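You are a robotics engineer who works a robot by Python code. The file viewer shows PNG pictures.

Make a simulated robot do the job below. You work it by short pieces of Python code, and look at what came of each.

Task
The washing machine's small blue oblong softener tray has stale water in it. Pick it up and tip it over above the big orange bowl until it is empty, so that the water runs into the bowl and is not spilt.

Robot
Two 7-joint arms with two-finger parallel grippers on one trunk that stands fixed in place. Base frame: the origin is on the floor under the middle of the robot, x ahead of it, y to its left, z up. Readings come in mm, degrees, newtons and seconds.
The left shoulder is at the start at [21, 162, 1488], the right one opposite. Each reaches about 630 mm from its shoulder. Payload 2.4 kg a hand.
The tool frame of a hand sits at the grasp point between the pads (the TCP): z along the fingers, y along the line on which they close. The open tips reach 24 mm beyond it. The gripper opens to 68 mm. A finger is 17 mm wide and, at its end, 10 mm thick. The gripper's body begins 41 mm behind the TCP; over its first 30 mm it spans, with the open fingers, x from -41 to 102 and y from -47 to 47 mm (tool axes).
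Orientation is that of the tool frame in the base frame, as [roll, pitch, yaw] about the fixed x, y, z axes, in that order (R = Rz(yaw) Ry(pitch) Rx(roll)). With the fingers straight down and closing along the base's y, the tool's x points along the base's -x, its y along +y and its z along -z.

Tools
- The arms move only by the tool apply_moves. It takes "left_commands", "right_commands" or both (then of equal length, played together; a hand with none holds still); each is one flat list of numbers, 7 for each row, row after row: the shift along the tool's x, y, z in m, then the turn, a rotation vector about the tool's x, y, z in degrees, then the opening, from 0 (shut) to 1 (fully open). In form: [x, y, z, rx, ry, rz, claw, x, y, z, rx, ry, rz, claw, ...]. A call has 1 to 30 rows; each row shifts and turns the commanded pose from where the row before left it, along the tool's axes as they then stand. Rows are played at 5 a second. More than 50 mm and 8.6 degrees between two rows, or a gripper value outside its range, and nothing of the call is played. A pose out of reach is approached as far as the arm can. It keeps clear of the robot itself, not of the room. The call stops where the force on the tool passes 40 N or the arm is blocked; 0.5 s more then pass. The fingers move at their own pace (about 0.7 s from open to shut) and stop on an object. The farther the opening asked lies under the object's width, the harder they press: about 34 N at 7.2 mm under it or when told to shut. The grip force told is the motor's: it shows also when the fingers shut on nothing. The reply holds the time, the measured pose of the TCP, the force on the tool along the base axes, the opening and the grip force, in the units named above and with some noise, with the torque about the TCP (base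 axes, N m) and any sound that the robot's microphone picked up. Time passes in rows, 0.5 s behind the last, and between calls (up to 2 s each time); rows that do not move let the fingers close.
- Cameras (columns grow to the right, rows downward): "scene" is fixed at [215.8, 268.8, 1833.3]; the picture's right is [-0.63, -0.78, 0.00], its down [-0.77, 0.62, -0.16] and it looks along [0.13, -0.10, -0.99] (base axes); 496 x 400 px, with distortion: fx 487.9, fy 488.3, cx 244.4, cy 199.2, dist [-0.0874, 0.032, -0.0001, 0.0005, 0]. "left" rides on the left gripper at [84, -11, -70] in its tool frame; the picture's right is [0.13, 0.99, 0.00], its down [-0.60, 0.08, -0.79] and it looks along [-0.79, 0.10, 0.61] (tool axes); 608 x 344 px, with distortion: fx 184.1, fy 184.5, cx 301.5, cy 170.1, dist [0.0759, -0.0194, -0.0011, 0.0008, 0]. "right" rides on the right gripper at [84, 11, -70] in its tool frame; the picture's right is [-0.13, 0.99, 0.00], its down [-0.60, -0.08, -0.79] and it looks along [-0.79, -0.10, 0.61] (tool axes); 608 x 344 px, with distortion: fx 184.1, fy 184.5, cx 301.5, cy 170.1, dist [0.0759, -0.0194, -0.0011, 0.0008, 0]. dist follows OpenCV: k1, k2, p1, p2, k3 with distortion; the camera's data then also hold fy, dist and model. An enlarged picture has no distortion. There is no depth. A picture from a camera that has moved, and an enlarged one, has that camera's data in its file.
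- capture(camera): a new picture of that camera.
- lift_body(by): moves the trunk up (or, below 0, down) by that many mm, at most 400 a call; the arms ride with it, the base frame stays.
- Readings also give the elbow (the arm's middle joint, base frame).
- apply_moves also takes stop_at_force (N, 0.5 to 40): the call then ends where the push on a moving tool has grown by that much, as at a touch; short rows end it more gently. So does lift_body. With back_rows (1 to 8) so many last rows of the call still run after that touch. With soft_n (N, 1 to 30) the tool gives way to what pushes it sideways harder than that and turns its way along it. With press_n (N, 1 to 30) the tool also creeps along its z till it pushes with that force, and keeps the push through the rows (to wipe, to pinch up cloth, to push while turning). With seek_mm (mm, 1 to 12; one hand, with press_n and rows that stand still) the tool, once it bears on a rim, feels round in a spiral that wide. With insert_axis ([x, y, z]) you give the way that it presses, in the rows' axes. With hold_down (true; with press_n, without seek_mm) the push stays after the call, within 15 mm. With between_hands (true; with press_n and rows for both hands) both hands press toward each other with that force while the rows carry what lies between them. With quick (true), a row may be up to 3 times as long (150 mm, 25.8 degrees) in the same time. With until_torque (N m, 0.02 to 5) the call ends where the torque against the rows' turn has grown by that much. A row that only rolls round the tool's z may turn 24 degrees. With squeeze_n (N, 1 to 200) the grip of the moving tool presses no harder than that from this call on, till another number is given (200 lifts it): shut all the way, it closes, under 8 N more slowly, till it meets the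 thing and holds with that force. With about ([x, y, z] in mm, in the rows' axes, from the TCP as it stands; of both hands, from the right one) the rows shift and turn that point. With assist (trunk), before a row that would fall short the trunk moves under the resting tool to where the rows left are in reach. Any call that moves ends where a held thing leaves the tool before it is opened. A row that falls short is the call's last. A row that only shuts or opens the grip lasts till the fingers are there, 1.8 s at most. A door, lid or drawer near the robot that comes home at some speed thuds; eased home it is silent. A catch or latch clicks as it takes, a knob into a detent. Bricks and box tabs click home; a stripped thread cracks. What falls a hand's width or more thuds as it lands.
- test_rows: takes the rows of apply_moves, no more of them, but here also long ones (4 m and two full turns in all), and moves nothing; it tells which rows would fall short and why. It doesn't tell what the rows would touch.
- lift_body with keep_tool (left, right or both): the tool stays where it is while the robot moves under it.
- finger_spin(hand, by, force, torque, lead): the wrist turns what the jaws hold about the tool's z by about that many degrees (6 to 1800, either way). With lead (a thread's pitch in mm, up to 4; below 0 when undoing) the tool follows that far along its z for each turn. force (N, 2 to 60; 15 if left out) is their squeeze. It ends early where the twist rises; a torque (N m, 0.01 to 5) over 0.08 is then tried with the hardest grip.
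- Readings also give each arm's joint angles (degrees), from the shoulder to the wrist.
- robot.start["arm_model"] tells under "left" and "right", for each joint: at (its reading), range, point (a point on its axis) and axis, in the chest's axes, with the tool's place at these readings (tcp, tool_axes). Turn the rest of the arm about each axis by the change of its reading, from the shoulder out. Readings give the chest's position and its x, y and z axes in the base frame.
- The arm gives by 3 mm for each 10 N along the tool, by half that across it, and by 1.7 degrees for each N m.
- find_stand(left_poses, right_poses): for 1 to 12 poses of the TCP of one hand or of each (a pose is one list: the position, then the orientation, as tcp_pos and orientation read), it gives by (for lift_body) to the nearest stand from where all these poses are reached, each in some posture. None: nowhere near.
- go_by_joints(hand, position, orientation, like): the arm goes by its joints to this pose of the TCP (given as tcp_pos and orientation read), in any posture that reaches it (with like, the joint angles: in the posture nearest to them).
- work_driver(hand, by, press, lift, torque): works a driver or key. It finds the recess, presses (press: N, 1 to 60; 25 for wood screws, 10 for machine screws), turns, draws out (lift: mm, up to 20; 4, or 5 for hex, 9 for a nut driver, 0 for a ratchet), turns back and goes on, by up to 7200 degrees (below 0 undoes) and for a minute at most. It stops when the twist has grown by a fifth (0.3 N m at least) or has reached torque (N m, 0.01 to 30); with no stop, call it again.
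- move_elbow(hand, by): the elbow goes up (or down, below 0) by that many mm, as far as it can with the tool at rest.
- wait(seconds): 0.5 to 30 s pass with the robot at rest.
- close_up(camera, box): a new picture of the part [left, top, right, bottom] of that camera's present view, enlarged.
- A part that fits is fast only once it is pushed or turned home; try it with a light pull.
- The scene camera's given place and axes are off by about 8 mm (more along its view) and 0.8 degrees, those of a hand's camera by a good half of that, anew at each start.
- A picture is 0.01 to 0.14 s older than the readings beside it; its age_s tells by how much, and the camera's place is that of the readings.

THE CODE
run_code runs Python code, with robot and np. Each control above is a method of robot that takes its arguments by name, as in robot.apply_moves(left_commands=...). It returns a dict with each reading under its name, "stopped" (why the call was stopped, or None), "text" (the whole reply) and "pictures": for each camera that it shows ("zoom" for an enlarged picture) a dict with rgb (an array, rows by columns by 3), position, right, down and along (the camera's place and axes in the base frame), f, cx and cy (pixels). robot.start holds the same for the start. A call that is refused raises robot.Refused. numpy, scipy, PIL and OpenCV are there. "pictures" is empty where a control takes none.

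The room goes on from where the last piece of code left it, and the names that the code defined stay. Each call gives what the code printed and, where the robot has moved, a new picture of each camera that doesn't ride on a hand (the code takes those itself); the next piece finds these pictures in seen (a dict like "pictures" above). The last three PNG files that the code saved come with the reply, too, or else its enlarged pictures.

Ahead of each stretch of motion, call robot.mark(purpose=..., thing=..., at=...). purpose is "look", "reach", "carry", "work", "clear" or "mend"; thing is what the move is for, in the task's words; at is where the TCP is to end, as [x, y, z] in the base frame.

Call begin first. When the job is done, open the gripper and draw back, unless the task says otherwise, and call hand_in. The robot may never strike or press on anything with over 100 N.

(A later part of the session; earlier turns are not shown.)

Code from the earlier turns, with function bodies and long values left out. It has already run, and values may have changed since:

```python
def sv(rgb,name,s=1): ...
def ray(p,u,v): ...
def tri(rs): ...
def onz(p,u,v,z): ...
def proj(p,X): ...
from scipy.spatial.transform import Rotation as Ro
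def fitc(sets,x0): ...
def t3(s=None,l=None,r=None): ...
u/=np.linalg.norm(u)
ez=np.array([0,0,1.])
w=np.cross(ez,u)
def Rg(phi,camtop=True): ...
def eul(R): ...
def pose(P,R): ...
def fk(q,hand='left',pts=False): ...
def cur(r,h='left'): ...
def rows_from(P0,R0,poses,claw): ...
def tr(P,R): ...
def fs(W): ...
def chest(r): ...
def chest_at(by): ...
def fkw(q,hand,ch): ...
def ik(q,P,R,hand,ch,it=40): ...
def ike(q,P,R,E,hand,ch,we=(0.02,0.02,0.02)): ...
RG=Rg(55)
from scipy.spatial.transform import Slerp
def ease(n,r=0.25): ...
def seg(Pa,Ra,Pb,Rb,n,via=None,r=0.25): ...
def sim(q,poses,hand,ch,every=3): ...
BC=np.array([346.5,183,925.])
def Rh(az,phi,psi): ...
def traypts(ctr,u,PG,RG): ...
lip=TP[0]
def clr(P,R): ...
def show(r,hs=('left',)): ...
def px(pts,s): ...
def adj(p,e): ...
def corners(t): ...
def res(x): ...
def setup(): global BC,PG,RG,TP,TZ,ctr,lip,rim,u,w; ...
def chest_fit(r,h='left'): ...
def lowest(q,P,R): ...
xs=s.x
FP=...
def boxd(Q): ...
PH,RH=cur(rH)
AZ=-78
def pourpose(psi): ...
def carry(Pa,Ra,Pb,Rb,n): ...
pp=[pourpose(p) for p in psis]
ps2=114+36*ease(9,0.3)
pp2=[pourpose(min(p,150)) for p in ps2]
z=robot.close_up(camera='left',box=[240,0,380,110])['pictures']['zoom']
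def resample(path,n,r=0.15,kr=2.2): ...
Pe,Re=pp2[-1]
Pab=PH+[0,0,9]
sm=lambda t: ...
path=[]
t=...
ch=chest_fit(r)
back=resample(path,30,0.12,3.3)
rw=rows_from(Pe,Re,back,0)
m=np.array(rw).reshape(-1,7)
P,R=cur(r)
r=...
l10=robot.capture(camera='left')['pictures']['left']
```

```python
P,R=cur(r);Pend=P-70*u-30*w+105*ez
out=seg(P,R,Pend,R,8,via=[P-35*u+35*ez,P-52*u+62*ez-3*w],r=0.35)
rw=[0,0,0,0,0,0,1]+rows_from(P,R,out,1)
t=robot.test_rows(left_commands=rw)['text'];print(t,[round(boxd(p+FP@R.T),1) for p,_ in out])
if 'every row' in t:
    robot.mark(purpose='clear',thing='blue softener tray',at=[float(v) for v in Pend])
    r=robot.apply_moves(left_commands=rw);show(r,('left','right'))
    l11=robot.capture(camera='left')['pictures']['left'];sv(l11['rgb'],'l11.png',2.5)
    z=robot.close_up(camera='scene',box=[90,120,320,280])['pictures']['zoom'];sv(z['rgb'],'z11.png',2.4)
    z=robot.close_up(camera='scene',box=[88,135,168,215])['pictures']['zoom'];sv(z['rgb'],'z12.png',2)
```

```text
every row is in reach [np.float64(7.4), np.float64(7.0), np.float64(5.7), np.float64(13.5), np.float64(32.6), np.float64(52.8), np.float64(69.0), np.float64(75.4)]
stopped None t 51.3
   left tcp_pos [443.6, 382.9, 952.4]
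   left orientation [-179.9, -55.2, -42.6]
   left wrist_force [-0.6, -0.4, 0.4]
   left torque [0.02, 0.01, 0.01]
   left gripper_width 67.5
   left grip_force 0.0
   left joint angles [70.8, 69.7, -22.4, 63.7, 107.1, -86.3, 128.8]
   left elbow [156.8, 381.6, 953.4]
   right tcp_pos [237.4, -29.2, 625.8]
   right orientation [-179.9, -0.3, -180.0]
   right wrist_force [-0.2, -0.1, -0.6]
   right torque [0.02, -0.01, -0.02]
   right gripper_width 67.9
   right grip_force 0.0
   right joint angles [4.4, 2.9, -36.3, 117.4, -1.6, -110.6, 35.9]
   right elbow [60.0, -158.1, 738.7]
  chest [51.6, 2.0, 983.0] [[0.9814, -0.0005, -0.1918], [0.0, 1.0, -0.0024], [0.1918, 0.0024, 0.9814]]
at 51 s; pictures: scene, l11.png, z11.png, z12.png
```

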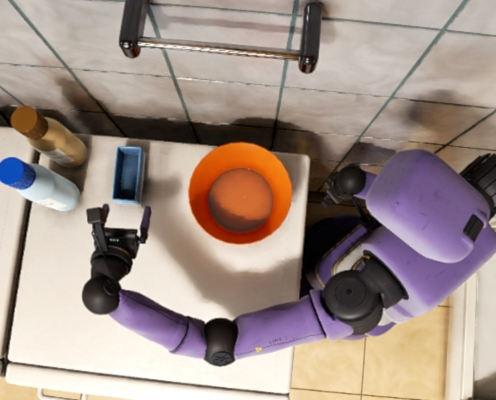

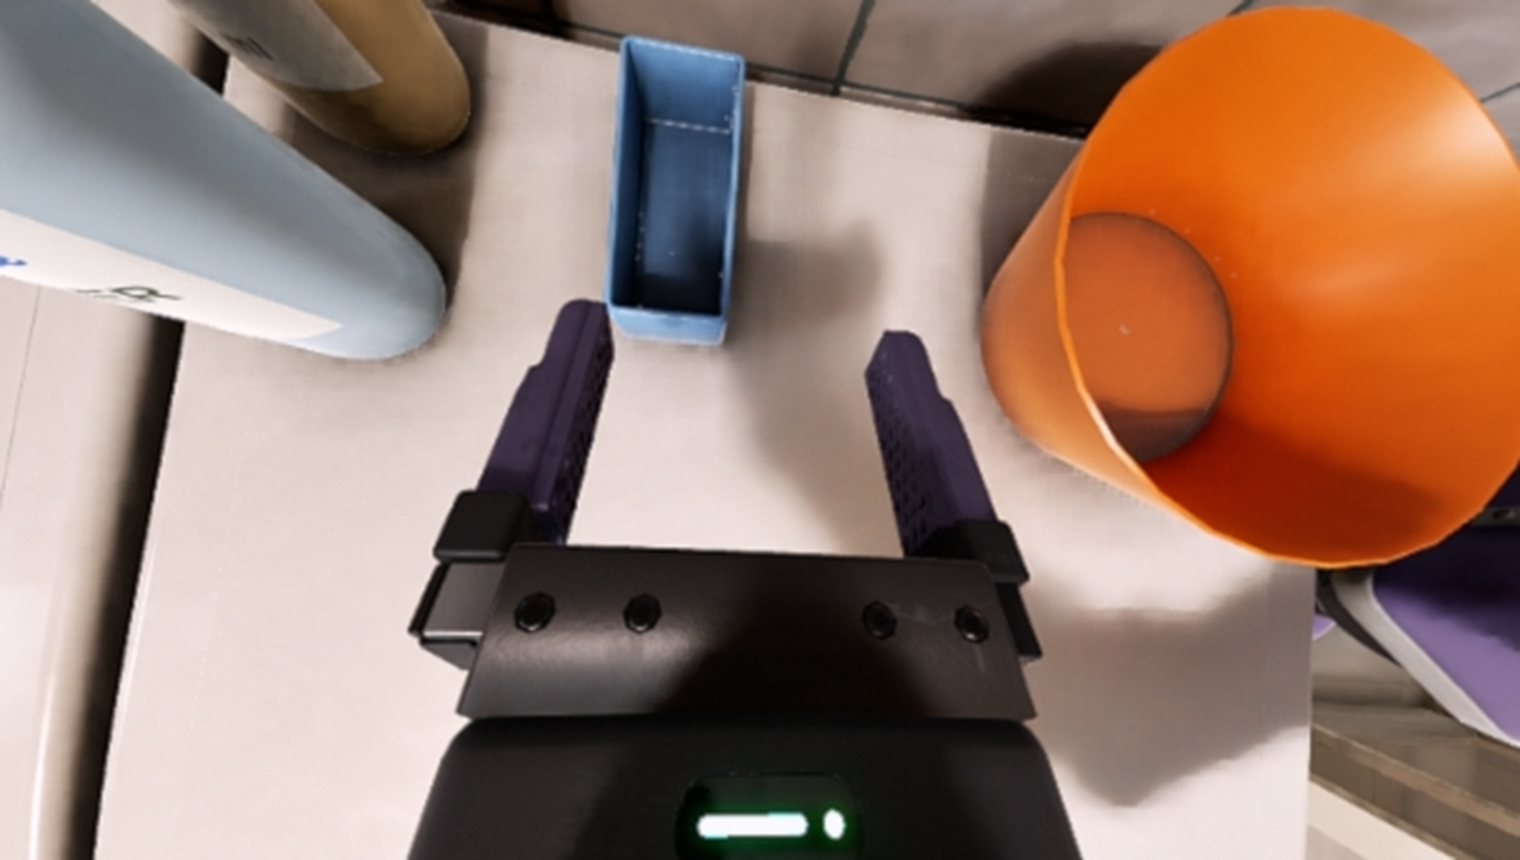

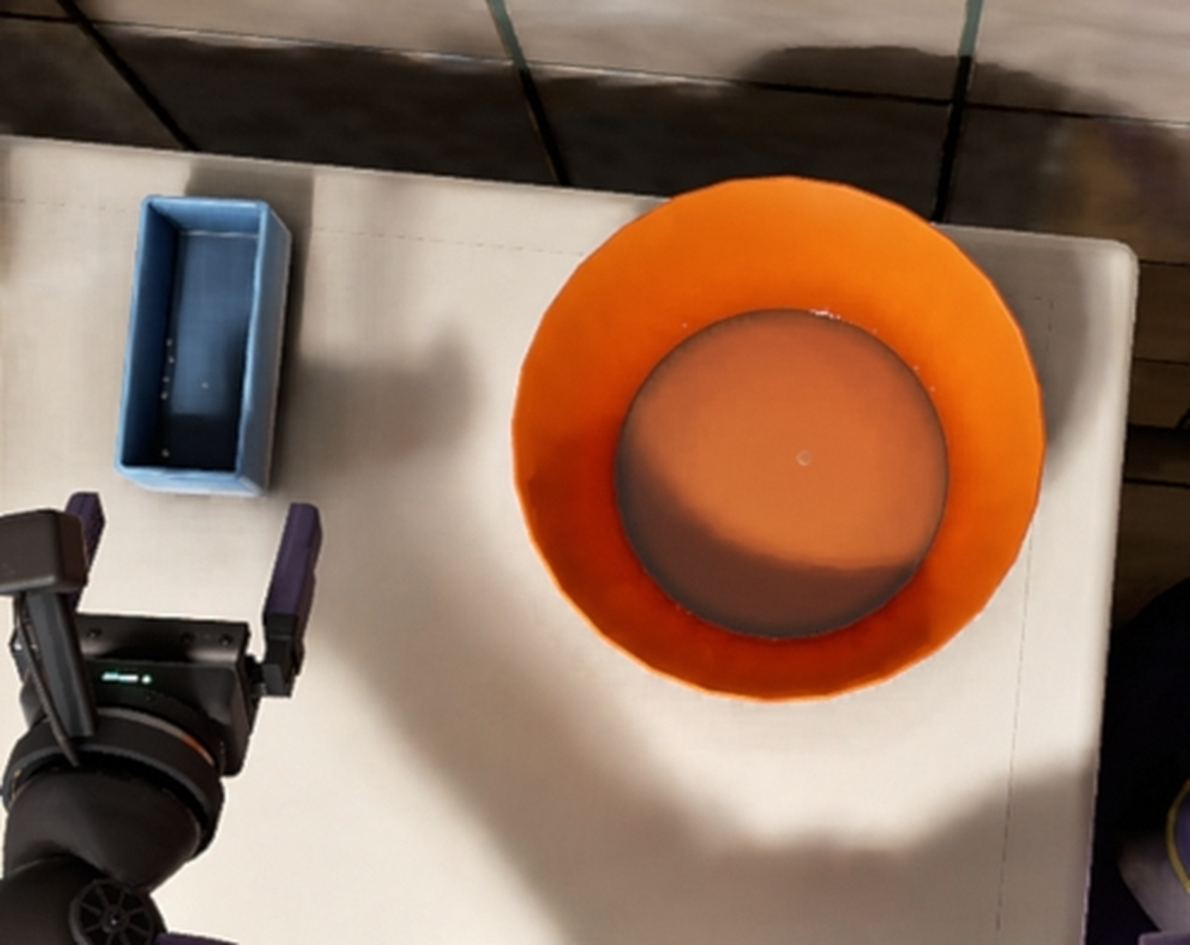

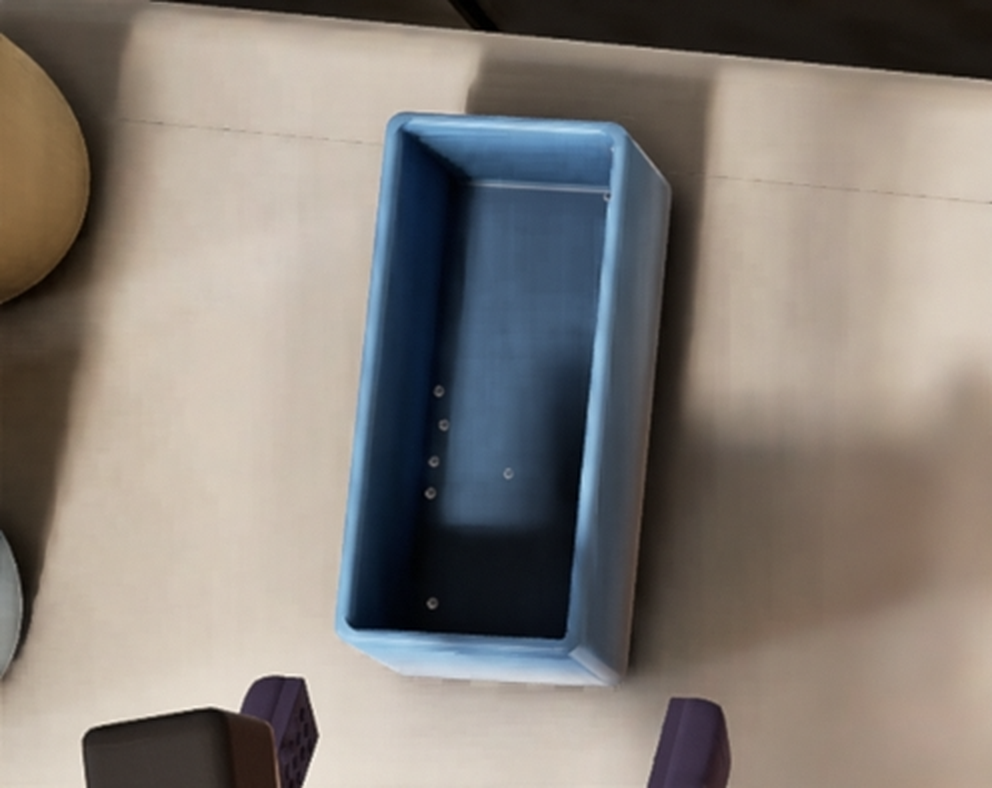

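Request:
hand_in()

```text
Handed in.
```

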